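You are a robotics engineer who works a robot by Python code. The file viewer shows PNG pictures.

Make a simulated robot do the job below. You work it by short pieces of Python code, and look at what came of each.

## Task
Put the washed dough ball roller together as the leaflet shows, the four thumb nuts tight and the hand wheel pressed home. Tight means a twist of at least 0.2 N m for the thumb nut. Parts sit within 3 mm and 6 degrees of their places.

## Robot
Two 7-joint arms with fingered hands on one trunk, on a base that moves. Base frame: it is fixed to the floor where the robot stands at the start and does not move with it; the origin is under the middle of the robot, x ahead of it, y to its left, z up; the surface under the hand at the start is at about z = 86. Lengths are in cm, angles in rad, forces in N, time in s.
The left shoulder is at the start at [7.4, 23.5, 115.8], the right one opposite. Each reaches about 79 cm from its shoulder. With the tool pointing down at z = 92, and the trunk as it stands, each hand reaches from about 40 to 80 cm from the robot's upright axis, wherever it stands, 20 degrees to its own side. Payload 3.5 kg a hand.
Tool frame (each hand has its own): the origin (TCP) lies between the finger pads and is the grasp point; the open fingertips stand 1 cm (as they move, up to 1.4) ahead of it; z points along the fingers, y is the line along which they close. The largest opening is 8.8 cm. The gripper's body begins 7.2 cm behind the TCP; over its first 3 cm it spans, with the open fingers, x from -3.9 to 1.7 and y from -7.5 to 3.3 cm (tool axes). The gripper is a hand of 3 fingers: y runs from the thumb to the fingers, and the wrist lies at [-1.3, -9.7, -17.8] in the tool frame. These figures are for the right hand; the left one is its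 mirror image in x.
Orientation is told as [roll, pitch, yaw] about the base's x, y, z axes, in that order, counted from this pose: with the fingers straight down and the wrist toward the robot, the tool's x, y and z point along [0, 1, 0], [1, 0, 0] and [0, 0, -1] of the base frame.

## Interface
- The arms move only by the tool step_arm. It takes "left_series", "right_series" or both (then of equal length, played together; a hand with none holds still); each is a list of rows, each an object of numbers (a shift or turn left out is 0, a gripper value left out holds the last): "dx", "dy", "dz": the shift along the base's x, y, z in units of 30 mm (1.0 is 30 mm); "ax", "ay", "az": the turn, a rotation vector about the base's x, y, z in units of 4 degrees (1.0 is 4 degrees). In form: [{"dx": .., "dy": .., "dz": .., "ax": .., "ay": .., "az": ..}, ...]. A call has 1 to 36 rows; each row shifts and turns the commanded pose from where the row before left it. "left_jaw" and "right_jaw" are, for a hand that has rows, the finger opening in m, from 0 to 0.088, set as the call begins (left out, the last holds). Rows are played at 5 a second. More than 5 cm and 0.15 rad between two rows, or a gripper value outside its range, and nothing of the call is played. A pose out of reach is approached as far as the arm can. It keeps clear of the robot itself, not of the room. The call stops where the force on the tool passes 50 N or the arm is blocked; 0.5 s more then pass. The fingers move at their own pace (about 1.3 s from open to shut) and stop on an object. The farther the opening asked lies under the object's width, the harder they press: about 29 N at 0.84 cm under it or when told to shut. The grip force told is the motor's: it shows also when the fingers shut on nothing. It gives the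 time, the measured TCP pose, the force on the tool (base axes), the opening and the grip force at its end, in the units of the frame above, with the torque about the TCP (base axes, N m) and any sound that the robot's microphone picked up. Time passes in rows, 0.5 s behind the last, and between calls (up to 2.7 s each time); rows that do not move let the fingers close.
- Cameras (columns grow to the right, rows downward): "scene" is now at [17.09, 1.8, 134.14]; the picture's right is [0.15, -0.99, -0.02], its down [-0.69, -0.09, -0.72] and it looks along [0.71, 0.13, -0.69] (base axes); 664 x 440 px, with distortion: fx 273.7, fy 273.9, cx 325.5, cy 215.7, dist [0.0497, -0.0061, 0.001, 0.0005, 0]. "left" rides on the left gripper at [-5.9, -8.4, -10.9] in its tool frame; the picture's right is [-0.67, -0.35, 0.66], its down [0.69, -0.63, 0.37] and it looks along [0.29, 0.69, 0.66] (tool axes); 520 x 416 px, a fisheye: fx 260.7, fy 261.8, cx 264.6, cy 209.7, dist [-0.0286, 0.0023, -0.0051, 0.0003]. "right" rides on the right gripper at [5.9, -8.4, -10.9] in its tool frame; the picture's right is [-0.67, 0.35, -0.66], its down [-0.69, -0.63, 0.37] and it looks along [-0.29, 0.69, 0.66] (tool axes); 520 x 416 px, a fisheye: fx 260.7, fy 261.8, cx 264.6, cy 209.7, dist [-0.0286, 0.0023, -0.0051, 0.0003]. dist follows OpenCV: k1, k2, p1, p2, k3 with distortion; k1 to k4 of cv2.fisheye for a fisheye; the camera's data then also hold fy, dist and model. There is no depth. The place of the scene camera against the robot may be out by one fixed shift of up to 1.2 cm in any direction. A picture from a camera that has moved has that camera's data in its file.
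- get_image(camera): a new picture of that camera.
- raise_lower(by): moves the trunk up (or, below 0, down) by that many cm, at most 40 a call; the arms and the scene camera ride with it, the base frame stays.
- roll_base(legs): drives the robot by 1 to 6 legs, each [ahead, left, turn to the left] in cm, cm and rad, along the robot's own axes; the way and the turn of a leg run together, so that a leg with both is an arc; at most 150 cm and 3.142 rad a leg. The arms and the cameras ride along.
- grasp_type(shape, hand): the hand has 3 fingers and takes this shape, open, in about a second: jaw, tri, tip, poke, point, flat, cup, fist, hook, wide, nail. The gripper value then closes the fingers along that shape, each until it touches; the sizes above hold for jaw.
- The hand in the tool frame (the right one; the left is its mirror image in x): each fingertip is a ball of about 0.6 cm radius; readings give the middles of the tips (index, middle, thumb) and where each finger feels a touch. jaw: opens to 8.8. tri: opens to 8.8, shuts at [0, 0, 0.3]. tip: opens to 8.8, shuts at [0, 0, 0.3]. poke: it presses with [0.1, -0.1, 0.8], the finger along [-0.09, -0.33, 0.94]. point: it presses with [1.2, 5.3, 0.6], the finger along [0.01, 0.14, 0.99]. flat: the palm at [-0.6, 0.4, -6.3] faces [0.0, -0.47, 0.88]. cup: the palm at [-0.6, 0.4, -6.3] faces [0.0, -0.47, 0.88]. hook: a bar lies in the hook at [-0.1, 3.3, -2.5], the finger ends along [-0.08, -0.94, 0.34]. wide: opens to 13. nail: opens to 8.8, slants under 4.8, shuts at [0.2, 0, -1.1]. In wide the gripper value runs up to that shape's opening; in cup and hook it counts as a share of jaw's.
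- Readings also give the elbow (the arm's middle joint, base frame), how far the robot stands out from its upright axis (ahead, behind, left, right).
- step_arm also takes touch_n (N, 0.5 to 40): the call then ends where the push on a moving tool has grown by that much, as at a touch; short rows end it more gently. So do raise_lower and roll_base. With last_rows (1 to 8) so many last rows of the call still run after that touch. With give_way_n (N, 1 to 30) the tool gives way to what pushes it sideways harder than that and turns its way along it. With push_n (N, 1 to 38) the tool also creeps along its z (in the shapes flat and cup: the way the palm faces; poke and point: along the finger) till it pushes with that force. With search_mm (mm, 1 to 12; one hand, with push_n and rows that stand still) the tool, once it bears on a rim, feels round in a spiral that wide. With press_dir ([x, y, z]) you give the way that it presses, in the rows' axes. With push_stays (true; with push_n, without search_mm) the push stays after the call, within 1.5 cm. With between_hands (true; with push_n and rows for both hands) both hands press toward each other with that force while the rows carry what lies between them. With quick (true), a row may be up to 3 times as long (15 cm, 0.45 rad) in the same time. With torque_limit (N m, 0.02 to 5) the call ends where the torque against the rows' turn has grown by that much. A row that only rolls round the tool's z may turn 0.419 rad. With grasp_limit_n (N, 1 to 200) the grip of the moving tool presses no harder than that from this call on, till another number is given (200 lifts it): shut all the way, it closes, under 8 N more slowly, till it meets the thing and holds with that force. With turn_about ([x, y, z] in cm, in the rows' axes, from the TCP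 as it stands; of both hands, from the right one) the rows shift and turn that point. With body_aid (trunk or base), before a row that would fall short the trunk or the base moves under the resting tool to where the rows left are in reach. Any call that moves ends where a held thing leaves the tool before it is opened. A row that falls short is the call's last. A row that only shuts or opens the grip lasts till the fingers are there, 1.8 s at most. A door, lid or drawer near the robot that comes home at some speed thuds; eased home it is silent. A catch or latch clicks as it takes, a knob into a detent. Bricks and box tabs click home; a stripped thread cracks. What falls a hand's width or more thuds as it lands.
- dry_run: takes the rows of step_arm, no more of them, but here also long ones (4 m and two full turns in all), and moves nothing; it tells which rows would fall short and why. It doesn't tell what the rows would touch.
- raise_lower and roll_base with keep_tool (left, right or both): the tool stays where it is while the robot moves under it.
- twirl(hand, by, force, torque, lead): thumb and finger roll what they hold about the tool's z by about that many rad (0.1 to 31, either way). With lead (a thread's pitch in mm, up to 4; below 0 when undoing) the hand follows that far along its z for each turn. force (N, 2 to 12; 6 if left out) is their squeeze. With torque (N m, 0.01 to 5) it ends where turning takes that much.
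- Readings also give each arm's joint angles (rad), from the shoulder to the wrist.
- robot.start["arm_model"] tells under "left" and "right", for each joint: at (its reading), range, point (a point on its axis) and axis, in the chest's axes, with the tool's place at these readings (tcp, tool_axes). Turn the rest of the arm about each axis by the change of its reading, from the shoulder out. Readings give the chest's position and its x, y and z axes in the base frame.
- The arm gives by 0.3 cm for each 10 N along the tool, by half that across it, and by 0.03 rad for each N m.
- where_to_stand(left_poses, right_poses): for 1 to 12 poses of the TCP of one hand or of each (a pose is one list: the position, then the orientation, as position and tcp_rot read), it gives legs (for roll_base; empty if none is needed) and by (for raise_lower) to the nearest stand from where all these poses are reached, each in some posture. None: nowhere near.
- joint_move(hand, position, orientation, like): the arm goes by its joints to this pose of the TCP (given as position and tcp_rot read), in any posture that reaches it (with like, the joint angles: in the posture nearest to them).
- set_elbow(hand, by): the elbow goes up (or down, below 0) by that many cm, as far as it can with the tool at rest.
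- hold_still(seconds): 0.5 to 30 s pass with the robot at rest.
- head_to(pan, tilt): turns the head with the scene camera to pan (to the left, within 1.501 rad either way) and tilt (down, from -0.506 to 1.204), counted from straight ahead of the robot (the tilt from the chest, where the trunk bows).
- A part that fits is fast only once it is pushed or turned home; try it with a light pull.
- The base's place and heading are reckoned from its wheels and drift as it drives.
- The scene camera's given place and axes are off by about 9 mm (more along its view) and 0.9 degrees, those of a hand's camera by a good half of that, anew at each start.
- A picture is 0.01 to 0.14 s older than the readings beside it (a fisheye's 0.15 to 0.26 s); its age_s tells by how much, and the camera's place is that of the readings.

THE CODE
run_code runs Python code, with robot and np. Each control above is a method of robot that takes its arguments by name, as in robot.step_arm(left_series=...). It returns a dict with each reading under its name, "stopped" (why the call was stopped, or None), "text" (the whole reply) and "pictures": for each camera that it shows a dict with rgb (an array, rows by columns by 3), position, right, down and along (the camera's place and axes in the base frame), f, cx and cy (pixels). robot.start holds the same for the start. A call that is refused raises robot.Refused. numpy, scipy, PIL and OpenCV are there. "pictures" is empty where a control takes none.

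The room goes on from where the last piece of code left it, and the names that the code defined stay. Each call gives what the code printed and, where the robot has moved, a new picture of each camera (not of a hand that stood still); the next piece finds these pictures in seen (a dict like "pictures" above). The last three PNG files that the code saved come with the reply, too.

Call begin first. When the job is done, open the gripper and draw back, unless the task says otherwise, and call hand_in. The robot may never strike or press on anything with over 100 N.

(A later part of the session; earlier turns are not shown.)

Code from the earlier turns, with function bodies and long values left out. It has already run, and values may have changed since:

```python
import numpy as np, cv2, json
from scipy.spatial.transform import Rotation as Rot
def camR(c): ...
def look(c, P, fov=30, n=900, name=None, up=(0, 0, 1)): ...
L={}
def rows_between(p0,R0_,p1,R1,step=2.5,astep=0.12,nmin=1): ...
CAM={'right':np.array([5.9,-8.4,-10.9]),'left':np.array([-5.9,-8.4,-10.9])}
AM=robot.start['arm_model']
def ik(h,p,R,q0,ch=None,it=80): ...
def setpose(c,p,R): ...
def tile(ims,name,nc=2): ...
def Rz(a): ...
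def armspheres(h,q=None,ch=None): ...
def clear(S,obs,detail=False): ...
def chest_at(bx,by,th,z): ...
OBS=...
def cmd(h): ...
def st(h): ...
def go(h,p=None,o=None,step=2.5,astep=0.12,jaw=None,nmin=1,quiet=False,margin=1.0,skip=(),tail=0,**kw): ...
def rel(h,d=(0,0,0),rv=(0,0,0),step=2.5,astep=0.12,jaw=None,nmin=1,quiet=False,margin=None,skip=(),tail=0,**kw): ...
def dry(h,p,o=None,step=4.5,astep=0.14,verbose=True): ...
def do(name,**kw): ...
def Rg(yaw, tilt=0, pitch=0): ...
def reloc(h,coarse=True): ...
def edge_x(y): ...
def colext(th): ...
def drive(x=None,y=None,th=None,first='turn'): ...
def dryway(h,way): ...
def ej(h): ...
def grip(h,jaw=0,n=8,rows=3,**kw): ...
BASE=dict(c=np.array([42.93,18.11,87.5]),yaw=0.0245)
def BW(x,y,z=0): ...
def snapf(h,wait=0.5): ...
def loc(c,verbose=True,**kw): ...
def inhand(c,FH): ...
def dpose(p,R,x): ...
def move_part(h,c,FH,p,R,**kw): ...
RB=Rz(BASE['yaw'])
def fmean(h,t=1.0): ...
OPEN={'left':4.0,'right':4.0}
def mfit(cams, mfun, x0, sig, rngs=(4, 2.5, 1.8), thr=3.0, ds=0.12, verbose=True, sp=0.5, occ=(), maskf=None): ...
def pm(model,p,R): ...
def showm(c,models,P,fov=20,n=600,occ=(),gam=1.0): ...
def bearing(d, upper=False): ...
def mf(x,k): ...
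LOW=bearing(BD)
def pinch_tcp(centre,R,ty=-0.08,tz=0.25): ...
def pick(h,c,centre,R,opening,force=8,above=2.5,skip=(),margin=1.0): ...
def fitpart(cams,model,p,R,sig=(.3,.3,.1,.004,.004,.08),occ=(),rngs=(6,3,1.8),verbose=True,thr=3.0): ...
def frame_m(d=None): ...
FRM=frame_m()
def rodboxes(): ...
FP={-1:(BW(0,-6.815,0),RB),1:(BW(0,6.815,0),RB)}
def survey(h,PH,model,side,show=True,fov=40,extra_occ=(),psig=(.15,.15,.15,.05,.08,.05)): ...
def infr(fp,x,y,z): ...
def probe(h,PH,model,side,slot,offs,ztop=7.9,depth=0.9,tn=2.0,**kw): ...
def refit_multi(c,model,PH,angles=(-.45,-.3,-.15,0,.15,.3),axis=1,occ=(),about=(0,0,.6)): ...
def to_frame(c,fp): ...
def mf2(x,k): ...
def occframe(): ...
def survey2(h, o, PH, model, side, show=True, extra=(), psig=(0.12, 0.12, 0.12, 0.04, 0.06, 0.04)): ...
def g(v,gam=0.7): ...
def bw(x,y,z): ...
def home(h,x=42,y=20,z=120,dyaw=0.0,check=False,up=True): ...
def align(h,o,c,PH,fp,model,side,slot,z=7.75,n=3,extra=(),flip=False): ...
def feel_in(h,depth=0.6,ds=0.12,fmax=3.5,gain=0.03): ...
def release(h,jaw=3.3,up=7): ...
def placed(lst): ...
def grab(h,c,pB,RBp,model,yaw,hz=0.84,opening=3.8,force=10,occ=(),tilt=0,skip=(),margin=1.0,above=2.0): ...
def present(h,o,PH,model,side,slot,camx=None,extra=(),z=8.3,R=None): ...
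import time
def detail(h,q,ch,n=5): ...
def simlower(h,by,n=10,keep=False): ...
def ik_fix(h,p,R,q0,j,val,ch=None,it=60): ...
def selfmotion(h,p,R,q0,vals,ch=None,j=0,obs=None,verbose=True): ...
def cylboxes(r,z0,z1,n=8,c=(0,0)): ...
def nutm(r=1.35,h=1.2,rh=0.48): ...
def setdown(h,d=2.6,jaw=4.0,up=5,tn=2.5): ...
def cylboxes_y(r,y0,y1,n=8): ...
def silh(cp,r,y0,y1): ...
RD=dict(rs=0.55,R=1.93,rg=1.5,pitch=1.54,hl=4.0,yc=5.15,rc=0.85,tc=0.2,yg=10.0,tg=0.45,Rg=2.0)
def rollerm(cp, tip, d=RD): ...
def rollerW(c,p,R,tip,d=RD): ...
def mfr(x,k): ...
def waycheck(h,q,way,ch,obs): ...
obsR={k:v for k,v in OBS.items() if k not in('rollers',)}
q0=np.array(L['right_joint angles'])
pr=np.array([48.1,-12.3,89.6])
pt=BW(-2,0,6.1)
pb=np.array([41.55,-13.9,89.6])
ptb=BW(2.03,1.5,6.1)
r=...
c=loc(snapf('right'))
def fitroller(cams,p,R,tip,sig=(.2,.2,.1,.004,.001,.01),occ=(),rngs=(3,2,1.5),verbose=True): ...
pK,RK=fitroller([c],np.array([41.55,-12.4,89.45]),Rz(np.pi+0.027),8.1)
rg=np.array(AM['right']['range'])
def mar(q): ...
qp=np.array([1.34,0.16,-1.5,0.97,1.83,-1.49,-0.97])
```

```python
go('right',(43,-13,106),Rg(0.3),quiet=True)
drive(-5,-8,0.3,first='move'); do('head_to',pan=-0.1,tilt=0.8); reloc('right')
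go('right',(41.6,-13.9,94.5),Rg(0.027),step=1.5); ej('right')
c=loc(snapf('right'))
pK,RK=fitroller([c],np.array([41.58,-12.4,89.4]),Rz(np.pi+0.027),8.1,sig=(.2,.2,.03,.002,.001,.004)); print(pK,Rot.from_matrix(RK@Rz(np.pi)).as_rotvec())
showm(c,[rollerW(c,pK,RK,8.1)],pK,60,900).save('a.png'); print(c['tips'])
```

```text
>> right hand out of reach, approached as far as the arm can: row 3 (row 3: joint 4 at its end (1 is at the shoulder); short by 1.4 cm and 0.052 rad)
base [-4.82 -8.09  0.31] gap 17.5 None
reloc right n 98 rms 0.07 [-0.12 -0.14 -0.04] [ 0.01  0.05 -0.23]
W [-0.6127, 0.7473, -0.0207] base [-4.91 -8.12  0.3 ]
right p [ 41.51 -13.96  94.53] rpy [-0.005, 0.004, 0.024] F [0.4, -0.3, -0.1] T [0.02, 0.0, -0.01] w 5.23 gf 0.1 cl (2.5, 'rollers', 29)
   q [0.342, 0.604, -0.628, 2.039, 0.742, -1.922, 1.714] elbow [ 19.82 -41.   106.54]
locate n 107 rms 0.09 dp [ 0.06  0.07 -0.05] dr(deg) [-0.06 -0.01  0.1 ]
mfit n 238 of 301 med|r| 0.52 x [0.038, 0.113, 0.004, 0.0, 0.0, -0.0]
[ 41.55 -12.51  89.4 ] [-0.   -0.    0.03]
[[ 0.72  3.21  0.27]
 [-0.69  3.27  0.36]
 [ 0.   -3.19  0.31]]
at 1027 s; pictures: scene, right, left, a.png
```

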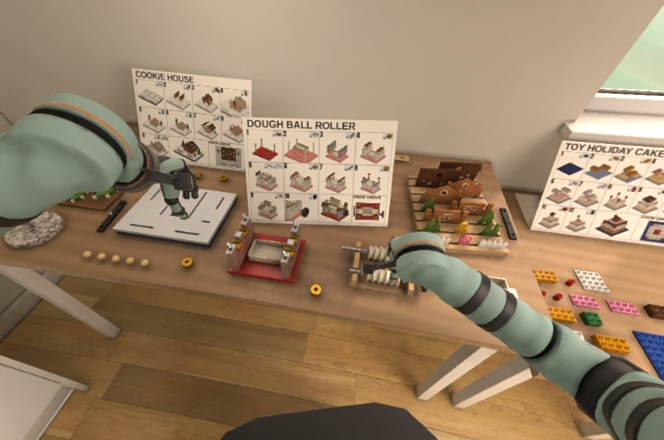

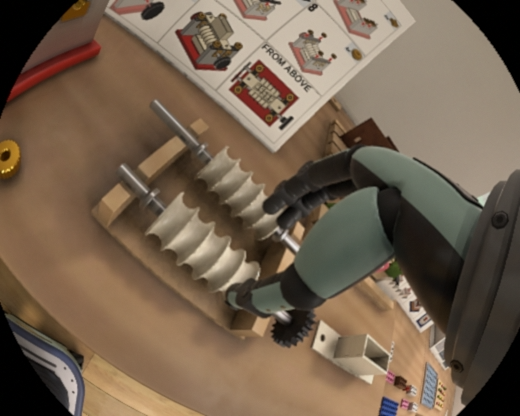

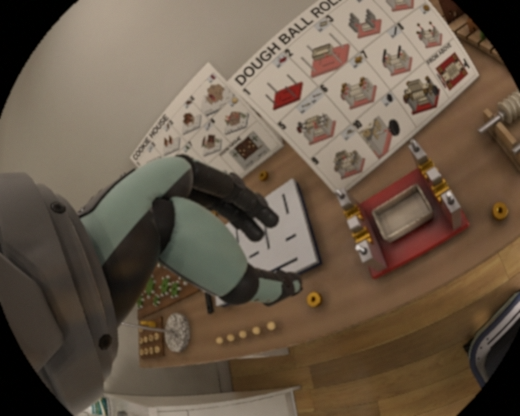

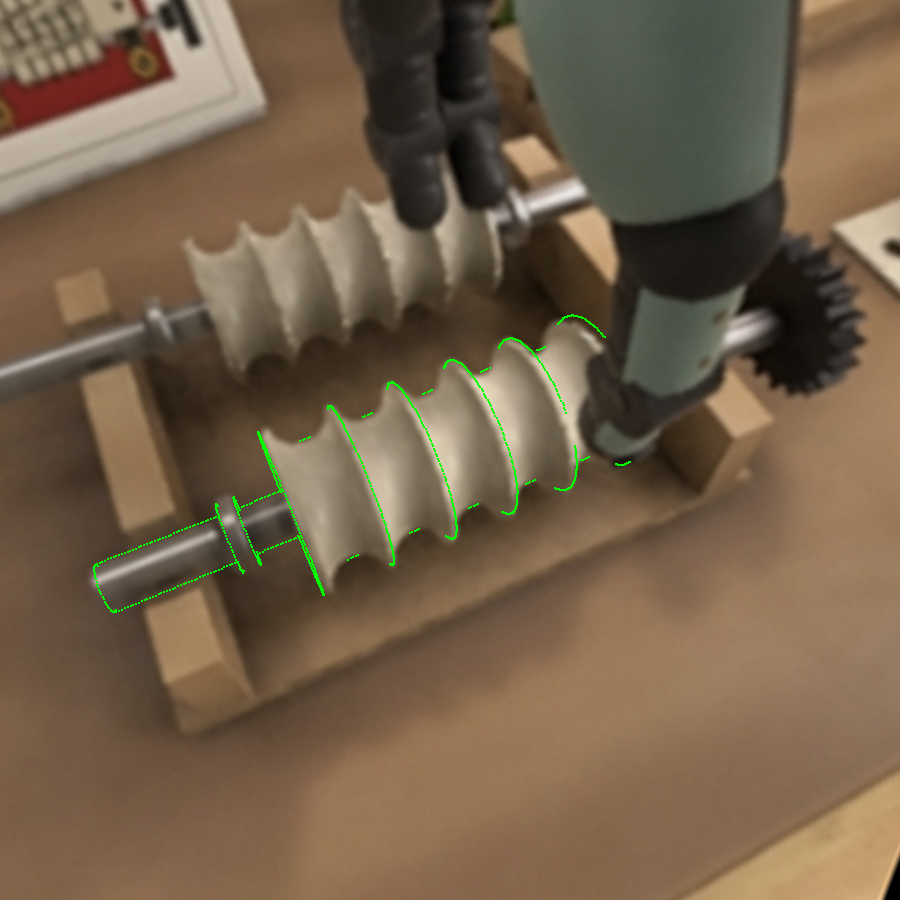

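```python
do('set_elbow',hand='right',by=16); ej('right')
c=loc(snapf('right'),verbose=False)
pK=np.array([41.56,-12.45,89.4]); RK=Rz(np.pi+0.027)
cen=pK+RK@[0,1.52,0]
res=pick('right',c,cen+[0,0,-0.1],Rg(0.027),5.0,force=16,above=4.0,skip=('rollers',))
pre,post=res
tile([look(k,cen,50,700) for k in(pre,post)],'a.png')
```

```text
q [0.986, 0.981, -1.457, 2.065, 0.915, -1.621, 2.302] elbow [ 31.22 -42.49 122.44]
right p [ 41.69 -14.05  89.53] rpy [-0.005, 0.0, 0.024] F [-1.5, -0.5, 0.5] T [0.01, 0.02, 0.01] w 5.02 gf 0.0 cl (-2.5, 'rollers', 29)
right p [ 41.66 -14.14  89.53] rpy [-0.005, 0.0, 0.024] F [0.22, -0.25, 0.02] T [0.0, 0.0, -0.01] w 3.15 gf 16.1 cl (-2.7, 'rollers', 29)
   tips [[0.68, 2.12, 0.38], [-0.65, 2.23, 0.3], [-0.03, -2.43, 0.36]] ['right_touch: [[0.63, 1.79, 0.27], [-0.71, 1.8, 0.29], [0.02, -2.04, 0.22]]']
at 1037 s; pictures: scene, right, a.png
```

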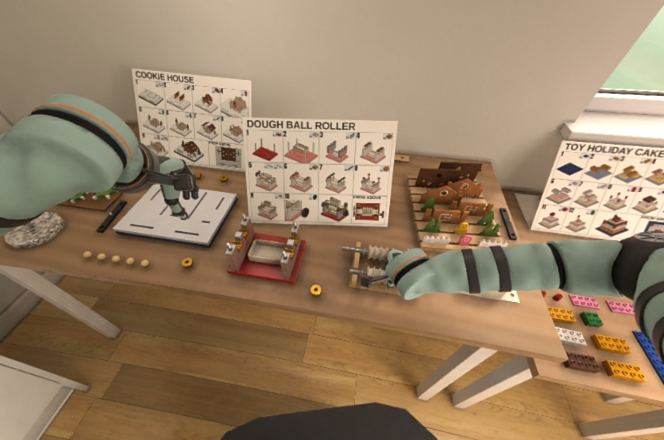

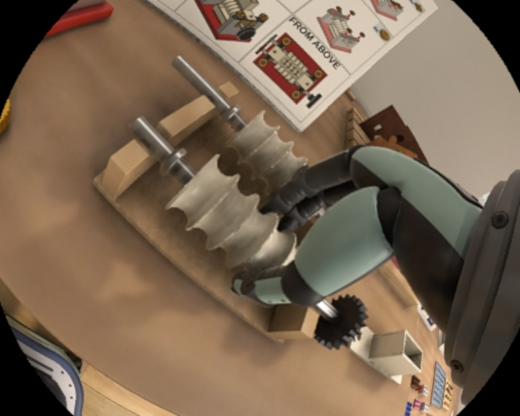

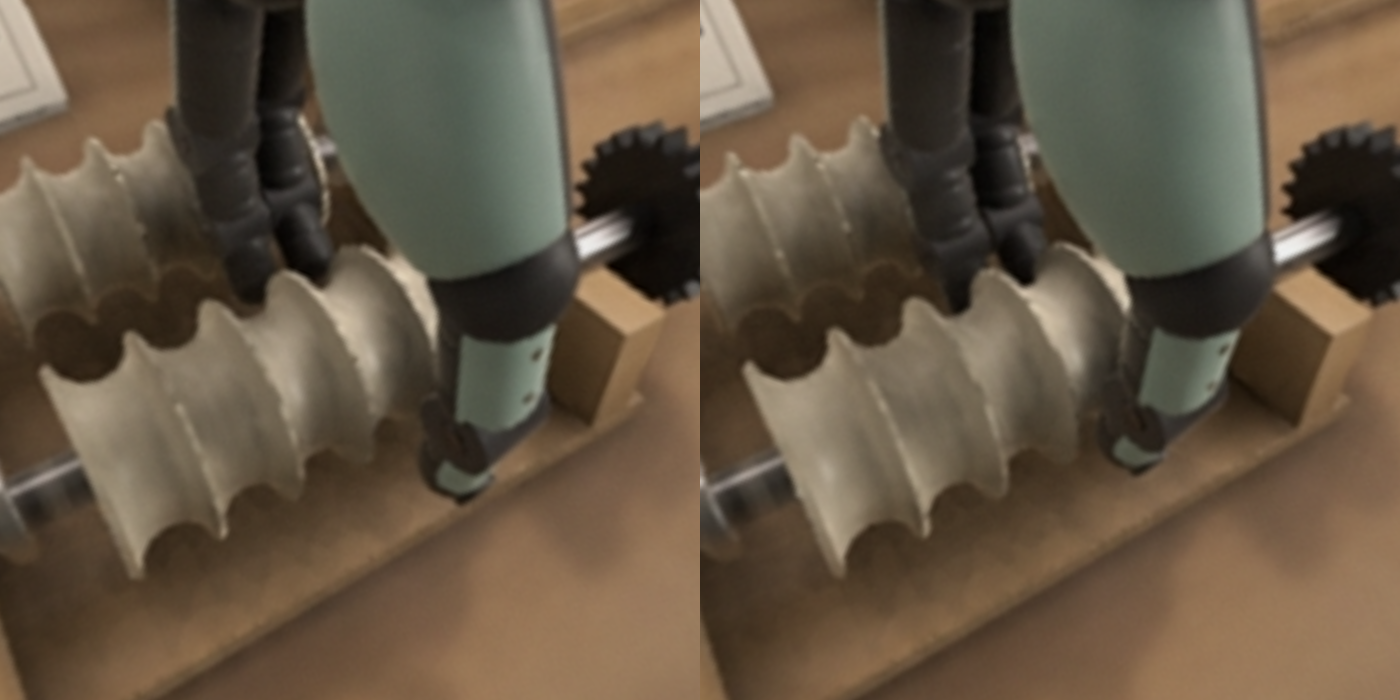

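```python
pk,Rk=fitroller([post],pK,RK,8.1,sig=(.15,.15,.03,.002,.001,.006))
PHr=(post['R'].T@(pk-post['tcp']),post['R'].T@Rk); print(PHr[0])
rel('right',(0,0,2.0),step=0.25)
print(fmean('right',2),L['right_ft_torque'])
c=snapf('right'); pk,Rk=fitroller([c],*inhand(c,PHr),8.1,sig=(.05,.05,.05,.04,.001,.02)); print(Rot.from_matrix(Rk@Rz(np.pi)).as_rotvec())
showm(c,[rollerW(c,pk,Rk,8.1)],pk,80,900).save('a.png')
```

```text
mfit n 182 of 262 med|r| 0.59 x [0.036, 0.064, 0.002, 0.0, 0.0, 0.001]
[ 1.6  -0.1   0.12]
right p [ 41.87 -14.11  91.55] rpy [-0.006, -0.002, 0.024] F [-1.5, -0.1, -2.1] T [-0.01, -0.01, -0.01] w 3.11 gf 15.9 cl (-0.3, 'rollers', 29)
[ 0.01  0.05 -2.56] [0.01, -0.02, -0.01]
mfit n 193 of 256 med|r| 0.44 x [0.03, 0.019, -0.081, 0.022, 0.0, -0.0]
[-0.02 -0.    0.03]
at 1041 s; pictures: scene, right, a.png
```

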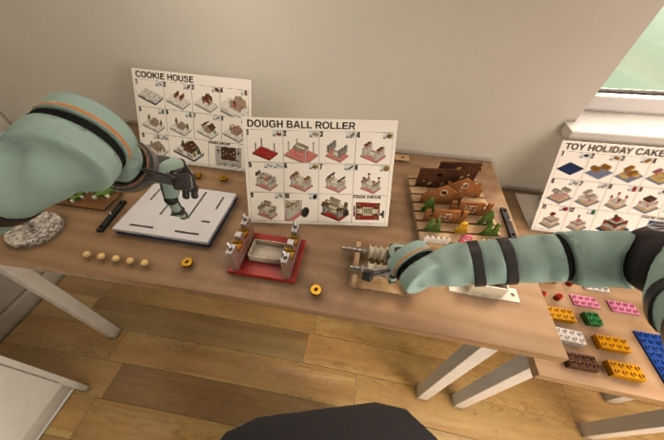

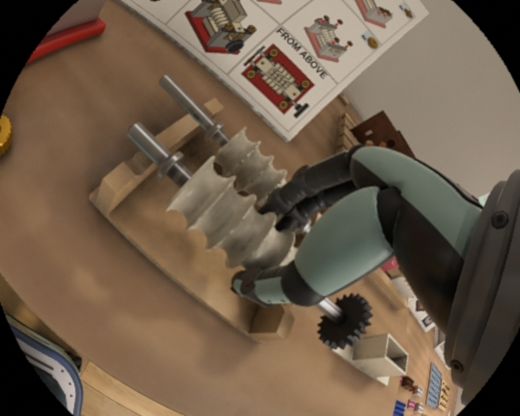

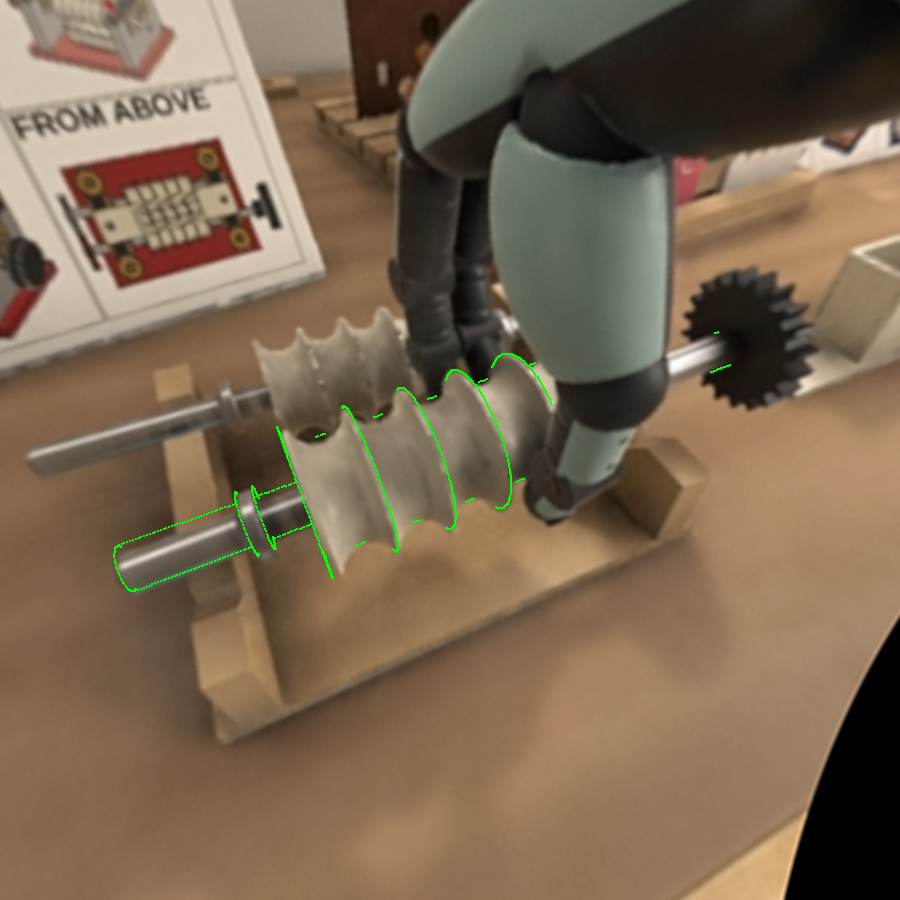

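```python
PHr=(c['R'].T@(pk-c['tcp']),c['R'].T@Rk)
rel('right',(1,0,13),step=1.2); 
go('right',(44,-8,106),Rg(1.0),step=1.5,astep=0.08); ej('right')
drive(6.5,-17,1.2); do('head_to',pan=-0.5,tilt=0.8); reloc('scene'); st('right'); ej('right')
dryway('right',[((44,16,106),Rg(2.6)),((45,19.6,104),Rg(3.166)),(ptb,Rg(3.166))])
```

```text
right p [ 42.9  -14.15 104.39] rpy [-0.006, -0.002, 0.024] F [-0.1, -0.9, -2.1] T [-0.01, 0.01, -0.03] w 3.22 gf 16.8 cl (12.4, 'rollers', 29)
right p [ 44.08  -8.01 106.02] rpy [0.001, 0.004, 0.999] F [-0.4, -0.2, -2.4] T [0.03, -0.05, 0.0] w 3.1 gf 16.3 cl (13.8, 'rollers', 29)
   q [1.204, 1.131, -1.328, 1.967, 1.36, -0.913, 0.805] elbow [ 32.18 -43.87 130.04]
base [  6.78 -16.6    1.2 ] gap 4.9 None
reloc scene n 212 rms 0.09 [0.55 0.37 0.06] [-0.17  0.    0.27]
W [-0.1122, 1.0545, -0.016] base [  7.33 -16.24   1.2 ]
right p [ 37.68  21.79 106.09] rpy [-0.003, -0.001, 1.907] F [-0.15, -0.01, -2.34] T [0.03, -0.02, -0.01] w 3.13 gf 15.7 cl (8.5, 'NL', 29)
   q [1.201, 1.131, -1.326, 1.97, 1.351, -0.909, 0.803] elbow [ 58.08  -9.97 130.14]
9 ['every row is in reach']
   [ 44  16 106] (8.4, 'NL', 29) err 0.0 q [ 1.08  1.28 -1.22  1.78  2.29 -1.03 -0.63]
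   [ 45.   19.6 104. ] (8.1, 'FL', 30) err 0.0 q [ 1.15  0.98 -1.21  1.3   2.62 -1.6  -1.08]
   [44.92 19.66 93.5 ] (3.1, 'gusL', 19) err 0.0 q [ 1.01  0.81 -1.22  1.08  2.5  -1.51 -1.29]
at 1053 s; pictures: scene, right, left
```

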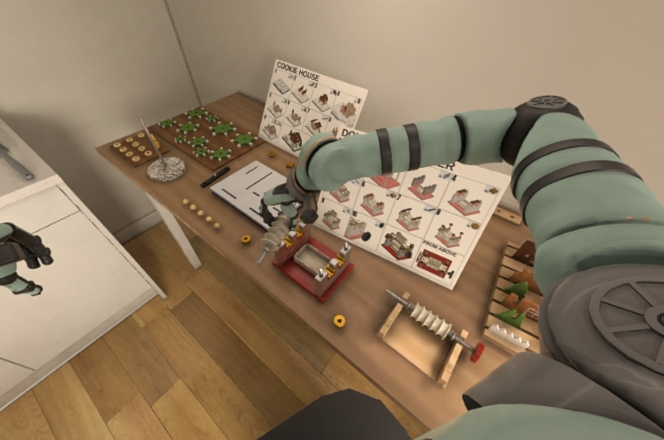

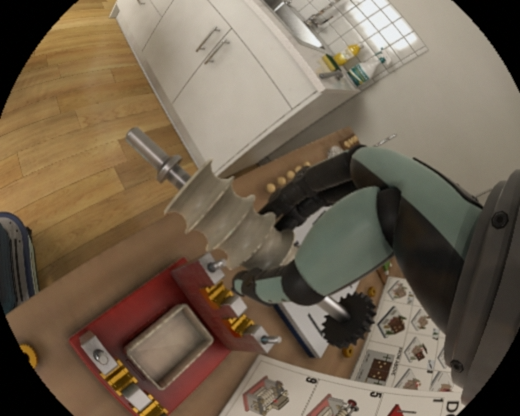

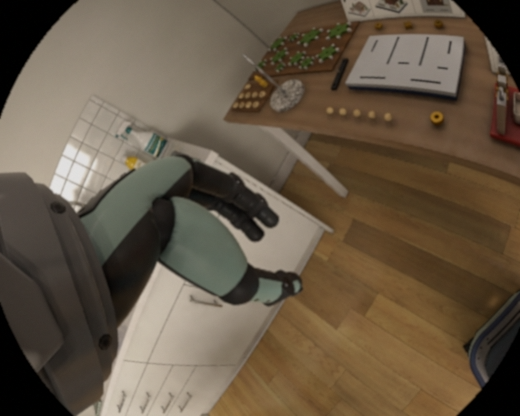

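```python
go('right',(44,17,106),Rg(2.6),step=1.5,astep=0.08,quiet=True); go('right',(45,19.6,101),Rg(3.166),step=1.5,astep=0.08); ej('right')
RLo=Rg(0.1,0,0.25); pLo=np.array([20,18,107])-RLo@CAM['left']
dry('left',pLo,RLo)
```

```text
right p [ 44.89  19.65 101.03] rpy [0.002, -0.006, -3.116] F [0.1, 0.6, -2.3] T [0.01, 0.0, -0.04] w 3.13 gf 16.6 cl (6.0, 'FL', 30)
   q [1.072, 0.935, -1.154, 1.262, 2.553, -1.597, -1.115] elbow [ 55.96  -7.35 124.96]
['every row is in reach'] ((4.7, 'NL', 29), np.float64(0.0), array([ 0.81,  0.39, -0.92,  1.55,  1.17, -0.92,  0.17]))
at 1057 s; pictures: scene, right
```

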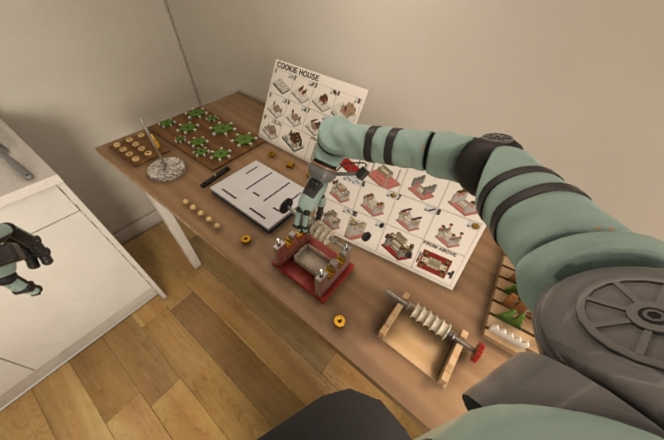

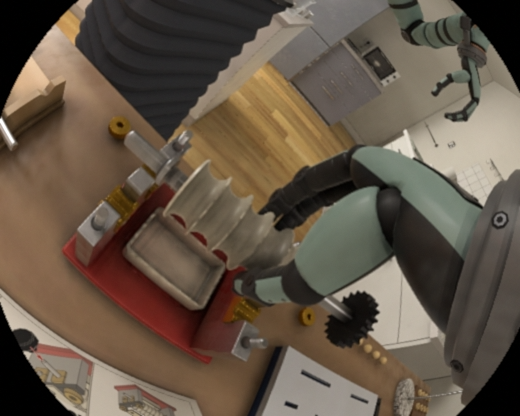

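```python
go('left',pLo+[-4,3,8],RLo,jaw=2,quiet=True); go('left',pLo,RLo,step=1.5); OPEN['left']=2
ASM=[pm(FRM,*FP[-1]),pm(FRM,*FP[1])]+placed([(LOW,1,2.04,4.6),(LOW,1,-2.04,4.6),(LOW,-1,2.04,4.6),(LOW,-1,-2.04,4.6)])
def asm(): return [l for m in ASM for l in m[0]],[b for m in ASM for b in m[1]]
def tie(c,occ=(),sp=0.25,sr=0.003,rngs=(5,3,1.8),verbose=True,model=None):
    sg,bx=asm() if model is None else model; cp=np.array(c['position'])
    def m(x,k):
        Q=Rot.from_rotvec(x[3:]).as_matrix(); t=cp-Q@cp+x[:3]
        return [np.array(l)@Q.T+t for l in sg],[(Q@b[0]+t,Q@b[1],b[2]) for b in bx]
    x=mfit([c],m,np.zeros(6),[sp]*3+[sr]*3,rngs=rngs,occ=list(occ)+rodboxes(),ds=0.3,verbose=verbose)
    Q=Rot.from_rotvec(x[3:]).as_matrix(); T=lambda p:Q.T@(np.array(p)-cp-x[:3])+cp
    d=setpose(c,T(cp),Q.T@camR(c))
    if 'tcp' in c: d['tcp']=T(c['tcp']); d['R']=Q.T@c['R']
    return d
def inbase(p,R=None):
    e=RB.T@(np.array(p)-BASE['c'])
    return e if R is None else (e,np.round(Rot.from_matrix(RB.T@R).as_rotvec(),3).tolist())
def survey_roller(h,o,PH,tip,show=True,extra=()):
    c=snapf(h); c2=loc(snapf(o,0),verbose=False)
    p,R=inhand(c,PH); c=tie(c,rollerW(c,p,R,tip)[1]+list(extra),verbose=False); c2=tie(c2,rollerW(c2,p,R,tip)[1]+list(extra),sp=0.12,verbose=False)
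    oc=asm()[1]+rodboxes()+list(extra)
    p,R=fitroller([c,c2],*inhand(c,PH),tip,sig=(.12,.12,.12,.02,.001,.02),occ=oc,verbose=False)
    ax=RB.T@R[:,1]; print('roller in base',inbase(p),'axis',np.round(ax,3).tolist(),'F',L.get(h+'_mean force'))
    if show: tile([showm(k,[rollerW(k,p,R,tip),asm()],BW(0,0,7),f,750,occ=oc) for k,f in((c,85),(c2,50))],'a.png')
    return c,(c['R'].T@(p-c['tcp']),c['R'].T@R)
def roller_to(h,c,PH,x,z,y=0,**kw):
    p,R=inhand(c,PH); a=R[:,1]; b=RB[:,1]; rv=np.cross(a,b); Q=Rot.from_rotvec(rv).as_matrix()
    return move_part(h,c,PH,BW(x,y,z),Q@R,**kw)
t=time.time(); c,PHr=survey_roller('right','left',PHr,8.1); print(time.time()-t)
```

```text
left p [30.16 25.03 98.29] rpy [-0.0, -0.249, 0.103] F [0.4, 0.0, -0.4] T [0.0, 0.01, 0.0] w 1.97 gf 0.0 cl (4.9, 'NL', 29)
roller in base [ 1.93 -0.34 13.32] axis [-0.007, 0.999, 0.036] F [-0.04, 0.58, -2.81]
8.58899736404419
at 1062 s; pictures: scene, left, a.png
```

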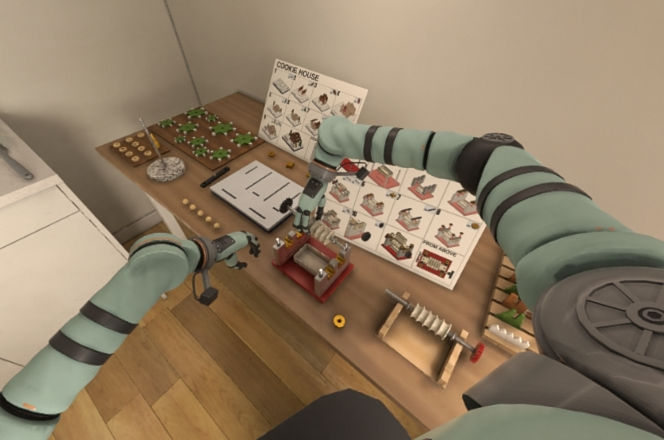

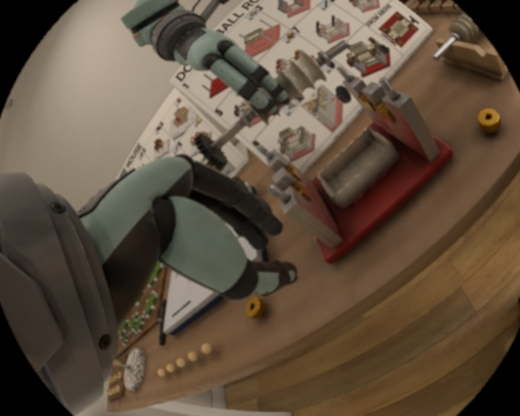

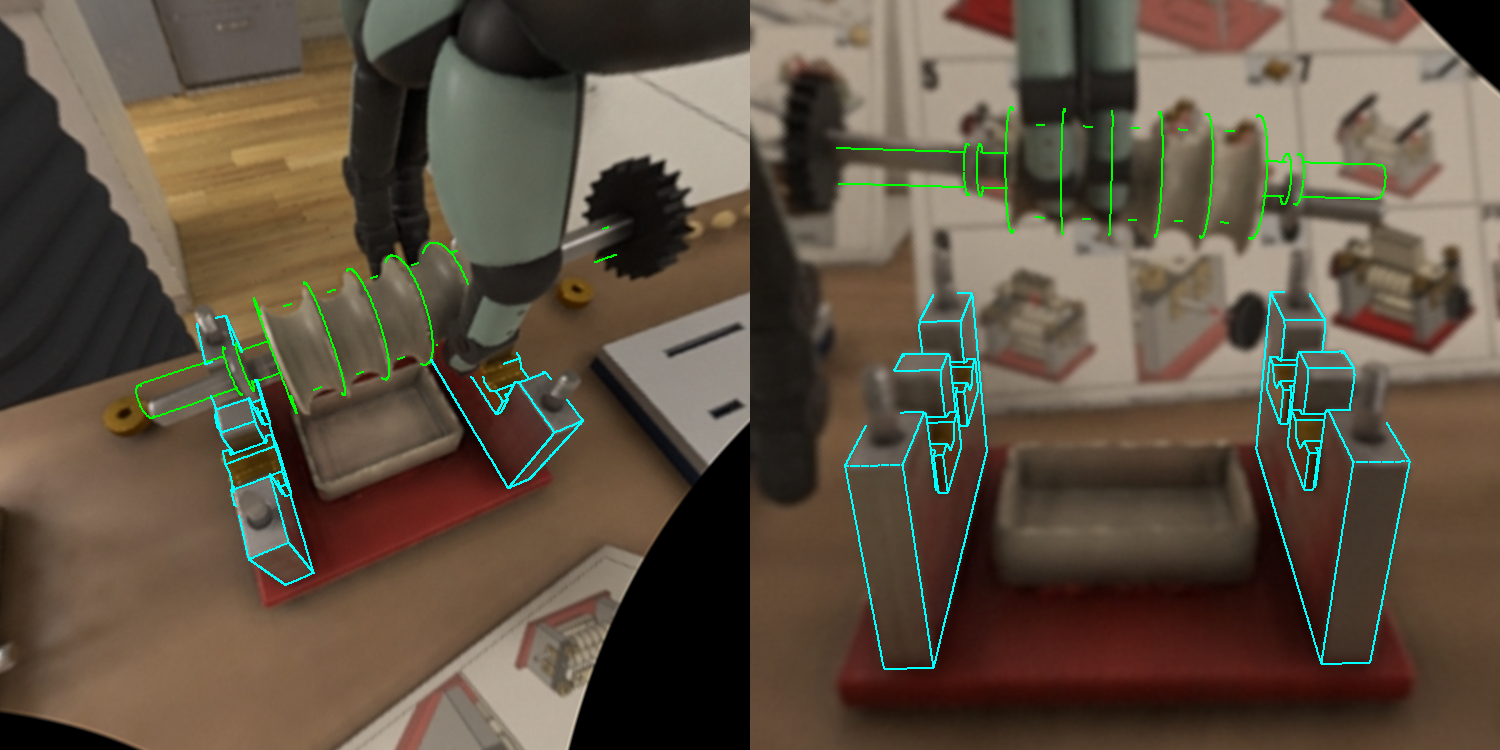

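```python
def roll_in_hand(PH,a,about=(0,0,0.3)):
    Q=Rot.from_rotvec([0,a,0]).as_matrix(); return (np.array(about)+Q@(PH[0]-np.array(about)),Q@PH[1])
for a in(-0.09,0.09):
    p,R=inhand(c,roll_in_hand(PHr,a)); print(a,RB.T@R[:,1])
    if (RB.T@R[:,1])[2]>0.08: PH2=roll_in_hand(PHr,a)
grip('right',0,22,2)
c,PHr=survey_roller('right','left',PH2,8.1)
```

```text
-0.09 [-0.01  0.99  0.13]
0.09 [-0.01  1.   -0.05]
right p [ 45.06  19.73 101.03] rpy [0.001, -0.006, -3.118] F [-0.17, -0.06, -2.61] T [0.01, 0.01, 0.03] w 2.87 gf 22.4 cl (6.1, 'FL', 30)
   tips [[0.83, 2.11, 0.26], [-0.76, 2.08, 0.29], [0.18, -2.38, 0.36]] ['right_touch: [[0.78, 1.74, 0.34], [-0.77, 1.79, 0.34], [0.12, -2.08, 0.25]]']
roller in base [ 1.71 -0.27 13.24] axis [-0.009, 0.992, 0.124] F [0.06, 0.06, -2.76]
at 1064 s; pictures: scene, a.png
```

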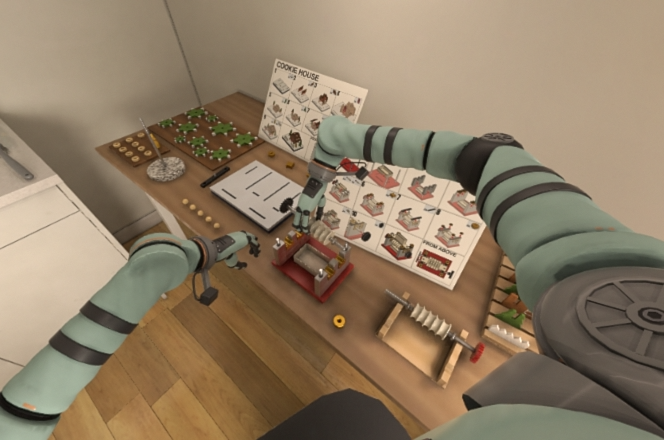

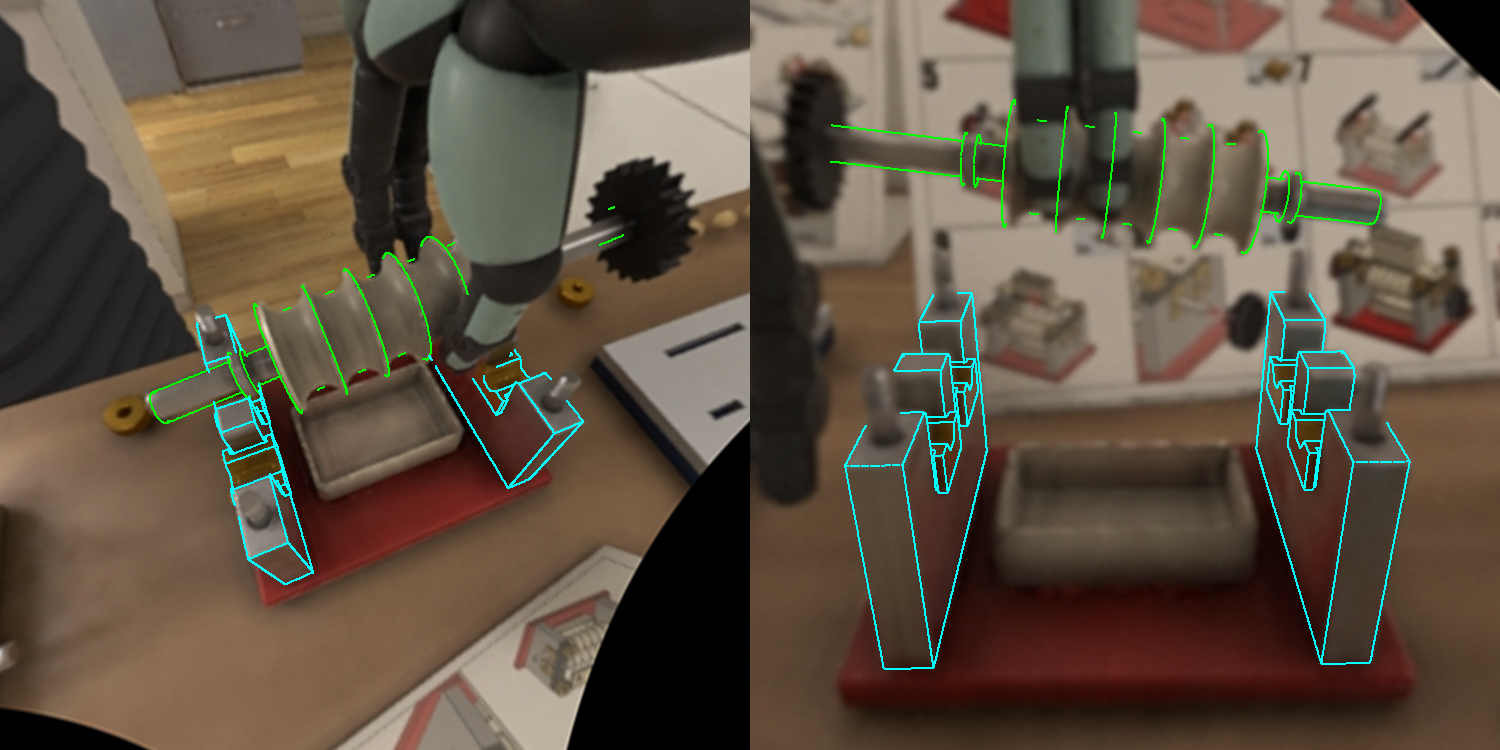

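```python
roller_to('right',c,PHr,2.03,8.8,step=0.6,astep=0.03,margin=0.8)
c,PHr=survey_roller('right','left',PHr,8.1)
```

```text
right p [45.29 19.96 96.37] rpy [0.119, 0.002, -3.127] F [-0.7, -0.8, -2.7] T [0.06, 0.02, -0.03] w 2.92 gf 22.2 cl (3.8, 'fL', 29)
roller in base [ 1.94 -0.08  8.7 ] axis [-0.007, 1.0, 0.001] F [0.0, 0.16, -2.43]
at 1066 s; pictures: scene, right, a.png
```

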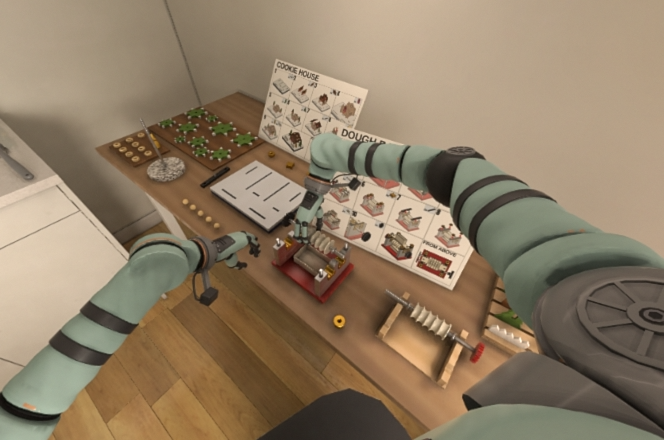

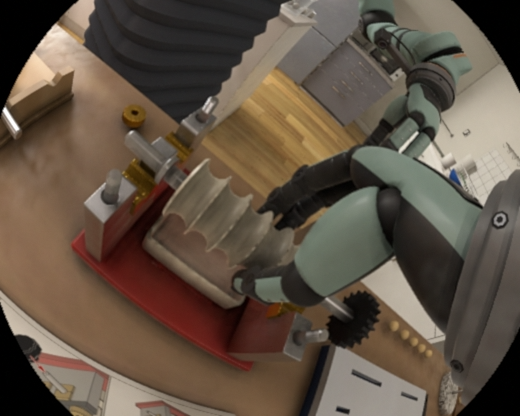

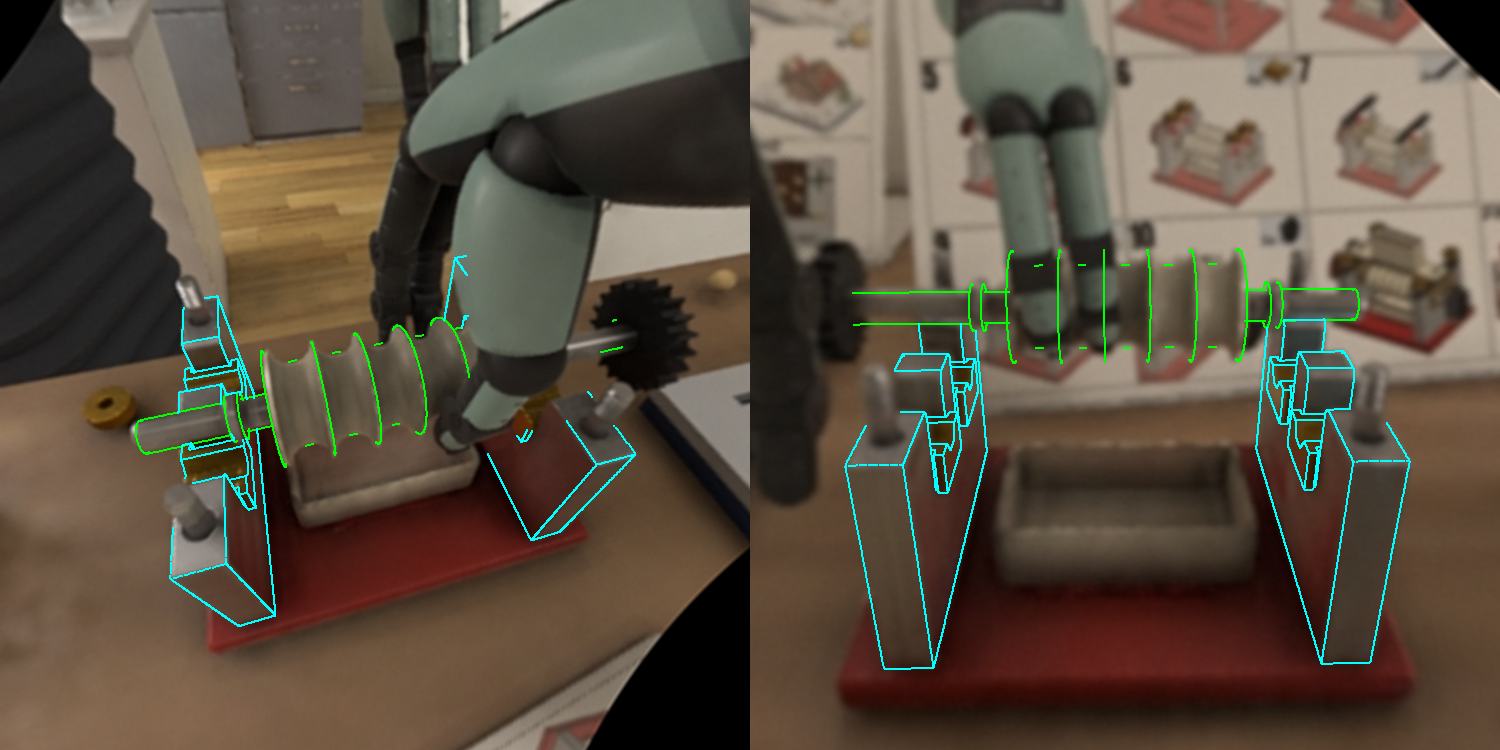

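```python
r=roller_to('right',c,PHr,2.03,7.0,step=0.2,astep=0.03,margin=0.8,touch_n=2.5)
c,PHr=survey_roller('right','left',PHr,8.1)
if not r['stopped']:
    roller_to('right',c,PHr,2.03,6.8,step=0.2,margin=None,quiet=True)
    r=rel('right',(0,0,-1.2),step=0.07,touch_n=2.5)
    c,PHr=survey_roller('right','left',PHr,8.1)
```

```text
right p [45.34 19.99 94.54] rpy [0.12, -0.001, -3.136] F [0.4, -0.3, -3.0] T [0.05, 0.0, -0.02] w 2.88 gf 22.0 cl (3.0, 'gusL', 19)
roller in base [2.05 0.09 6.84] axis [-0.022, 1.0, -0.008] F [-0.25, -0.17, -2.15]
  >> stopped in row 18 (right hand): the force on the tool changed by as much as was asked; the commanded pose now lies on the row's line, as far along as the tool got
right p [45.24 19.84 93.63] rpy [0.121, -0.002, 3.131] F [-0.6, 0.8, -2.1] T [0.01, 0.01, 0.04] w 2.9 gf 22.6 cl (2.6, 'gusL', 19)
roller in base [ 1.96 -0.06  5.93] axis [-0.002, 1.0, -0.013] F [-0.13, 0.16, -2.26]
at 1074 s; pictures: scene, right, a.png
```

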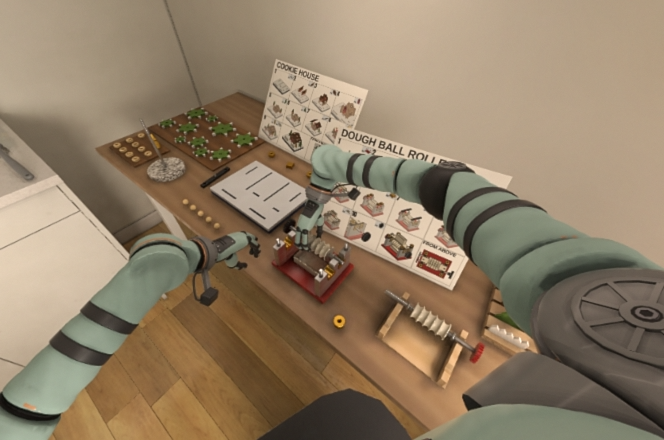

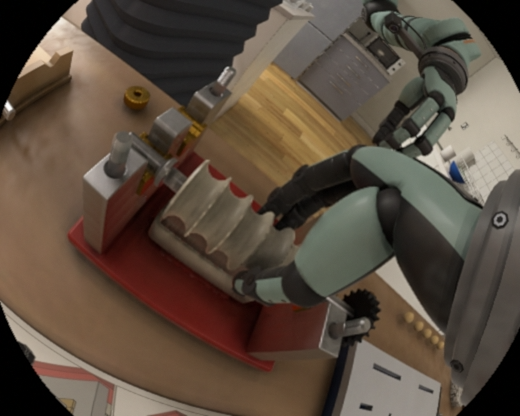

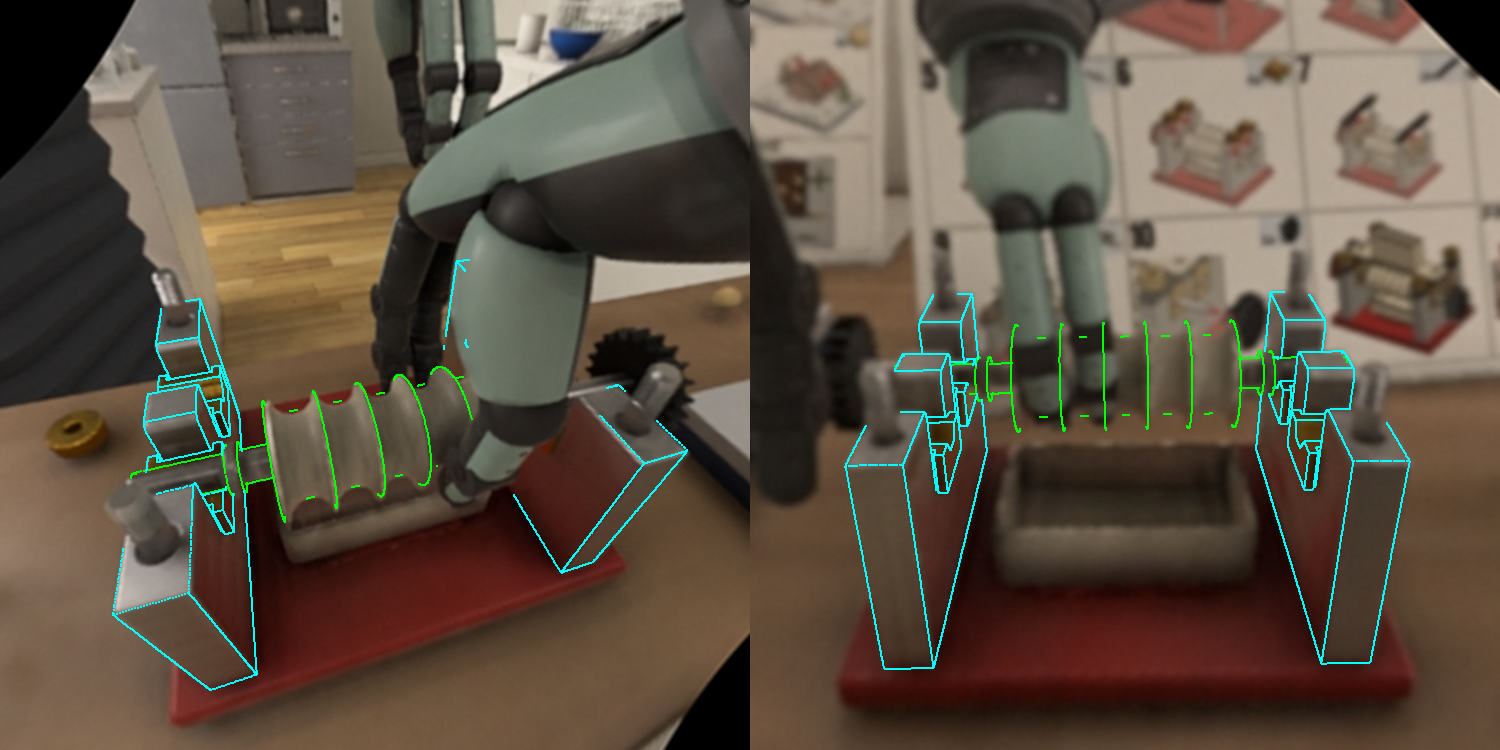

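```python
for i in range(4):
    rel('right',(0,0,-0.05),quiet=True); f=fmean('right'); print(f)
    if f[2]>-0.6: break
rel('right',jaw=5.2,nmin=5); OPEN['right']=5.2
rel('right',(0,0,6),step=0.7,touch_n=4)
c=tie(snapf('right')); c2=tie(loc(snapf('left',0),verbose=False),sp=.12)
oc=asm()[1]+rodboxes()
pK,RK=fitroller([c,c2],BW(2.0,0,5.95),RB,8.1,sig=(.12,.12,.12,.02,.001,.02),occ=oc); print(inbase(pK,RK))
tile([showm(k,[rollerW(k,pK,RK,8.1)],BW(0,0,6),f,750,occ=oc) for k,f in((c,65),(c2,50))],'a.png')
```

```text
[-0.91 -0.79 -0.92]
[0.73 0.21 1.48]
right p [45.25 19.83 93.7 ] rpy [0.121, -0.002, 3.135] F [0.12, 0.09, -0.51] T [0.0, 0.01, -0.01] w 5.17 gf 0.1 cl (2.6, 'gusL', 19)
right p [45.38 19.97 99.74] rpy [0.118, 0.0, 3.127] F [0.2, -0.5, 0.2] T [-0.02, 0.0, 0.01] w 5.17 gf 0.0 cl (5.1, 'FL', 30)
mfit n 466 of 545 med|r| 0.33 x [0.325, 0.156, 0.048, 0.001, -0.001, -0.001]
mfit n 545 of 643 med|r| 0.40 x [0.061, -0.019, -0.046, -0.001, -0.0, 0.0]
mfit n 503 of 631 med|r| 0.37 x [0.037, -0.077, 0.04, -0.007, -0.0, -0.002]
(array([ 2.04, -0.08,  5.99]), [-0.007, -0.0, -0.002])
at 1083 s; pictures: scene, right, a.png
```

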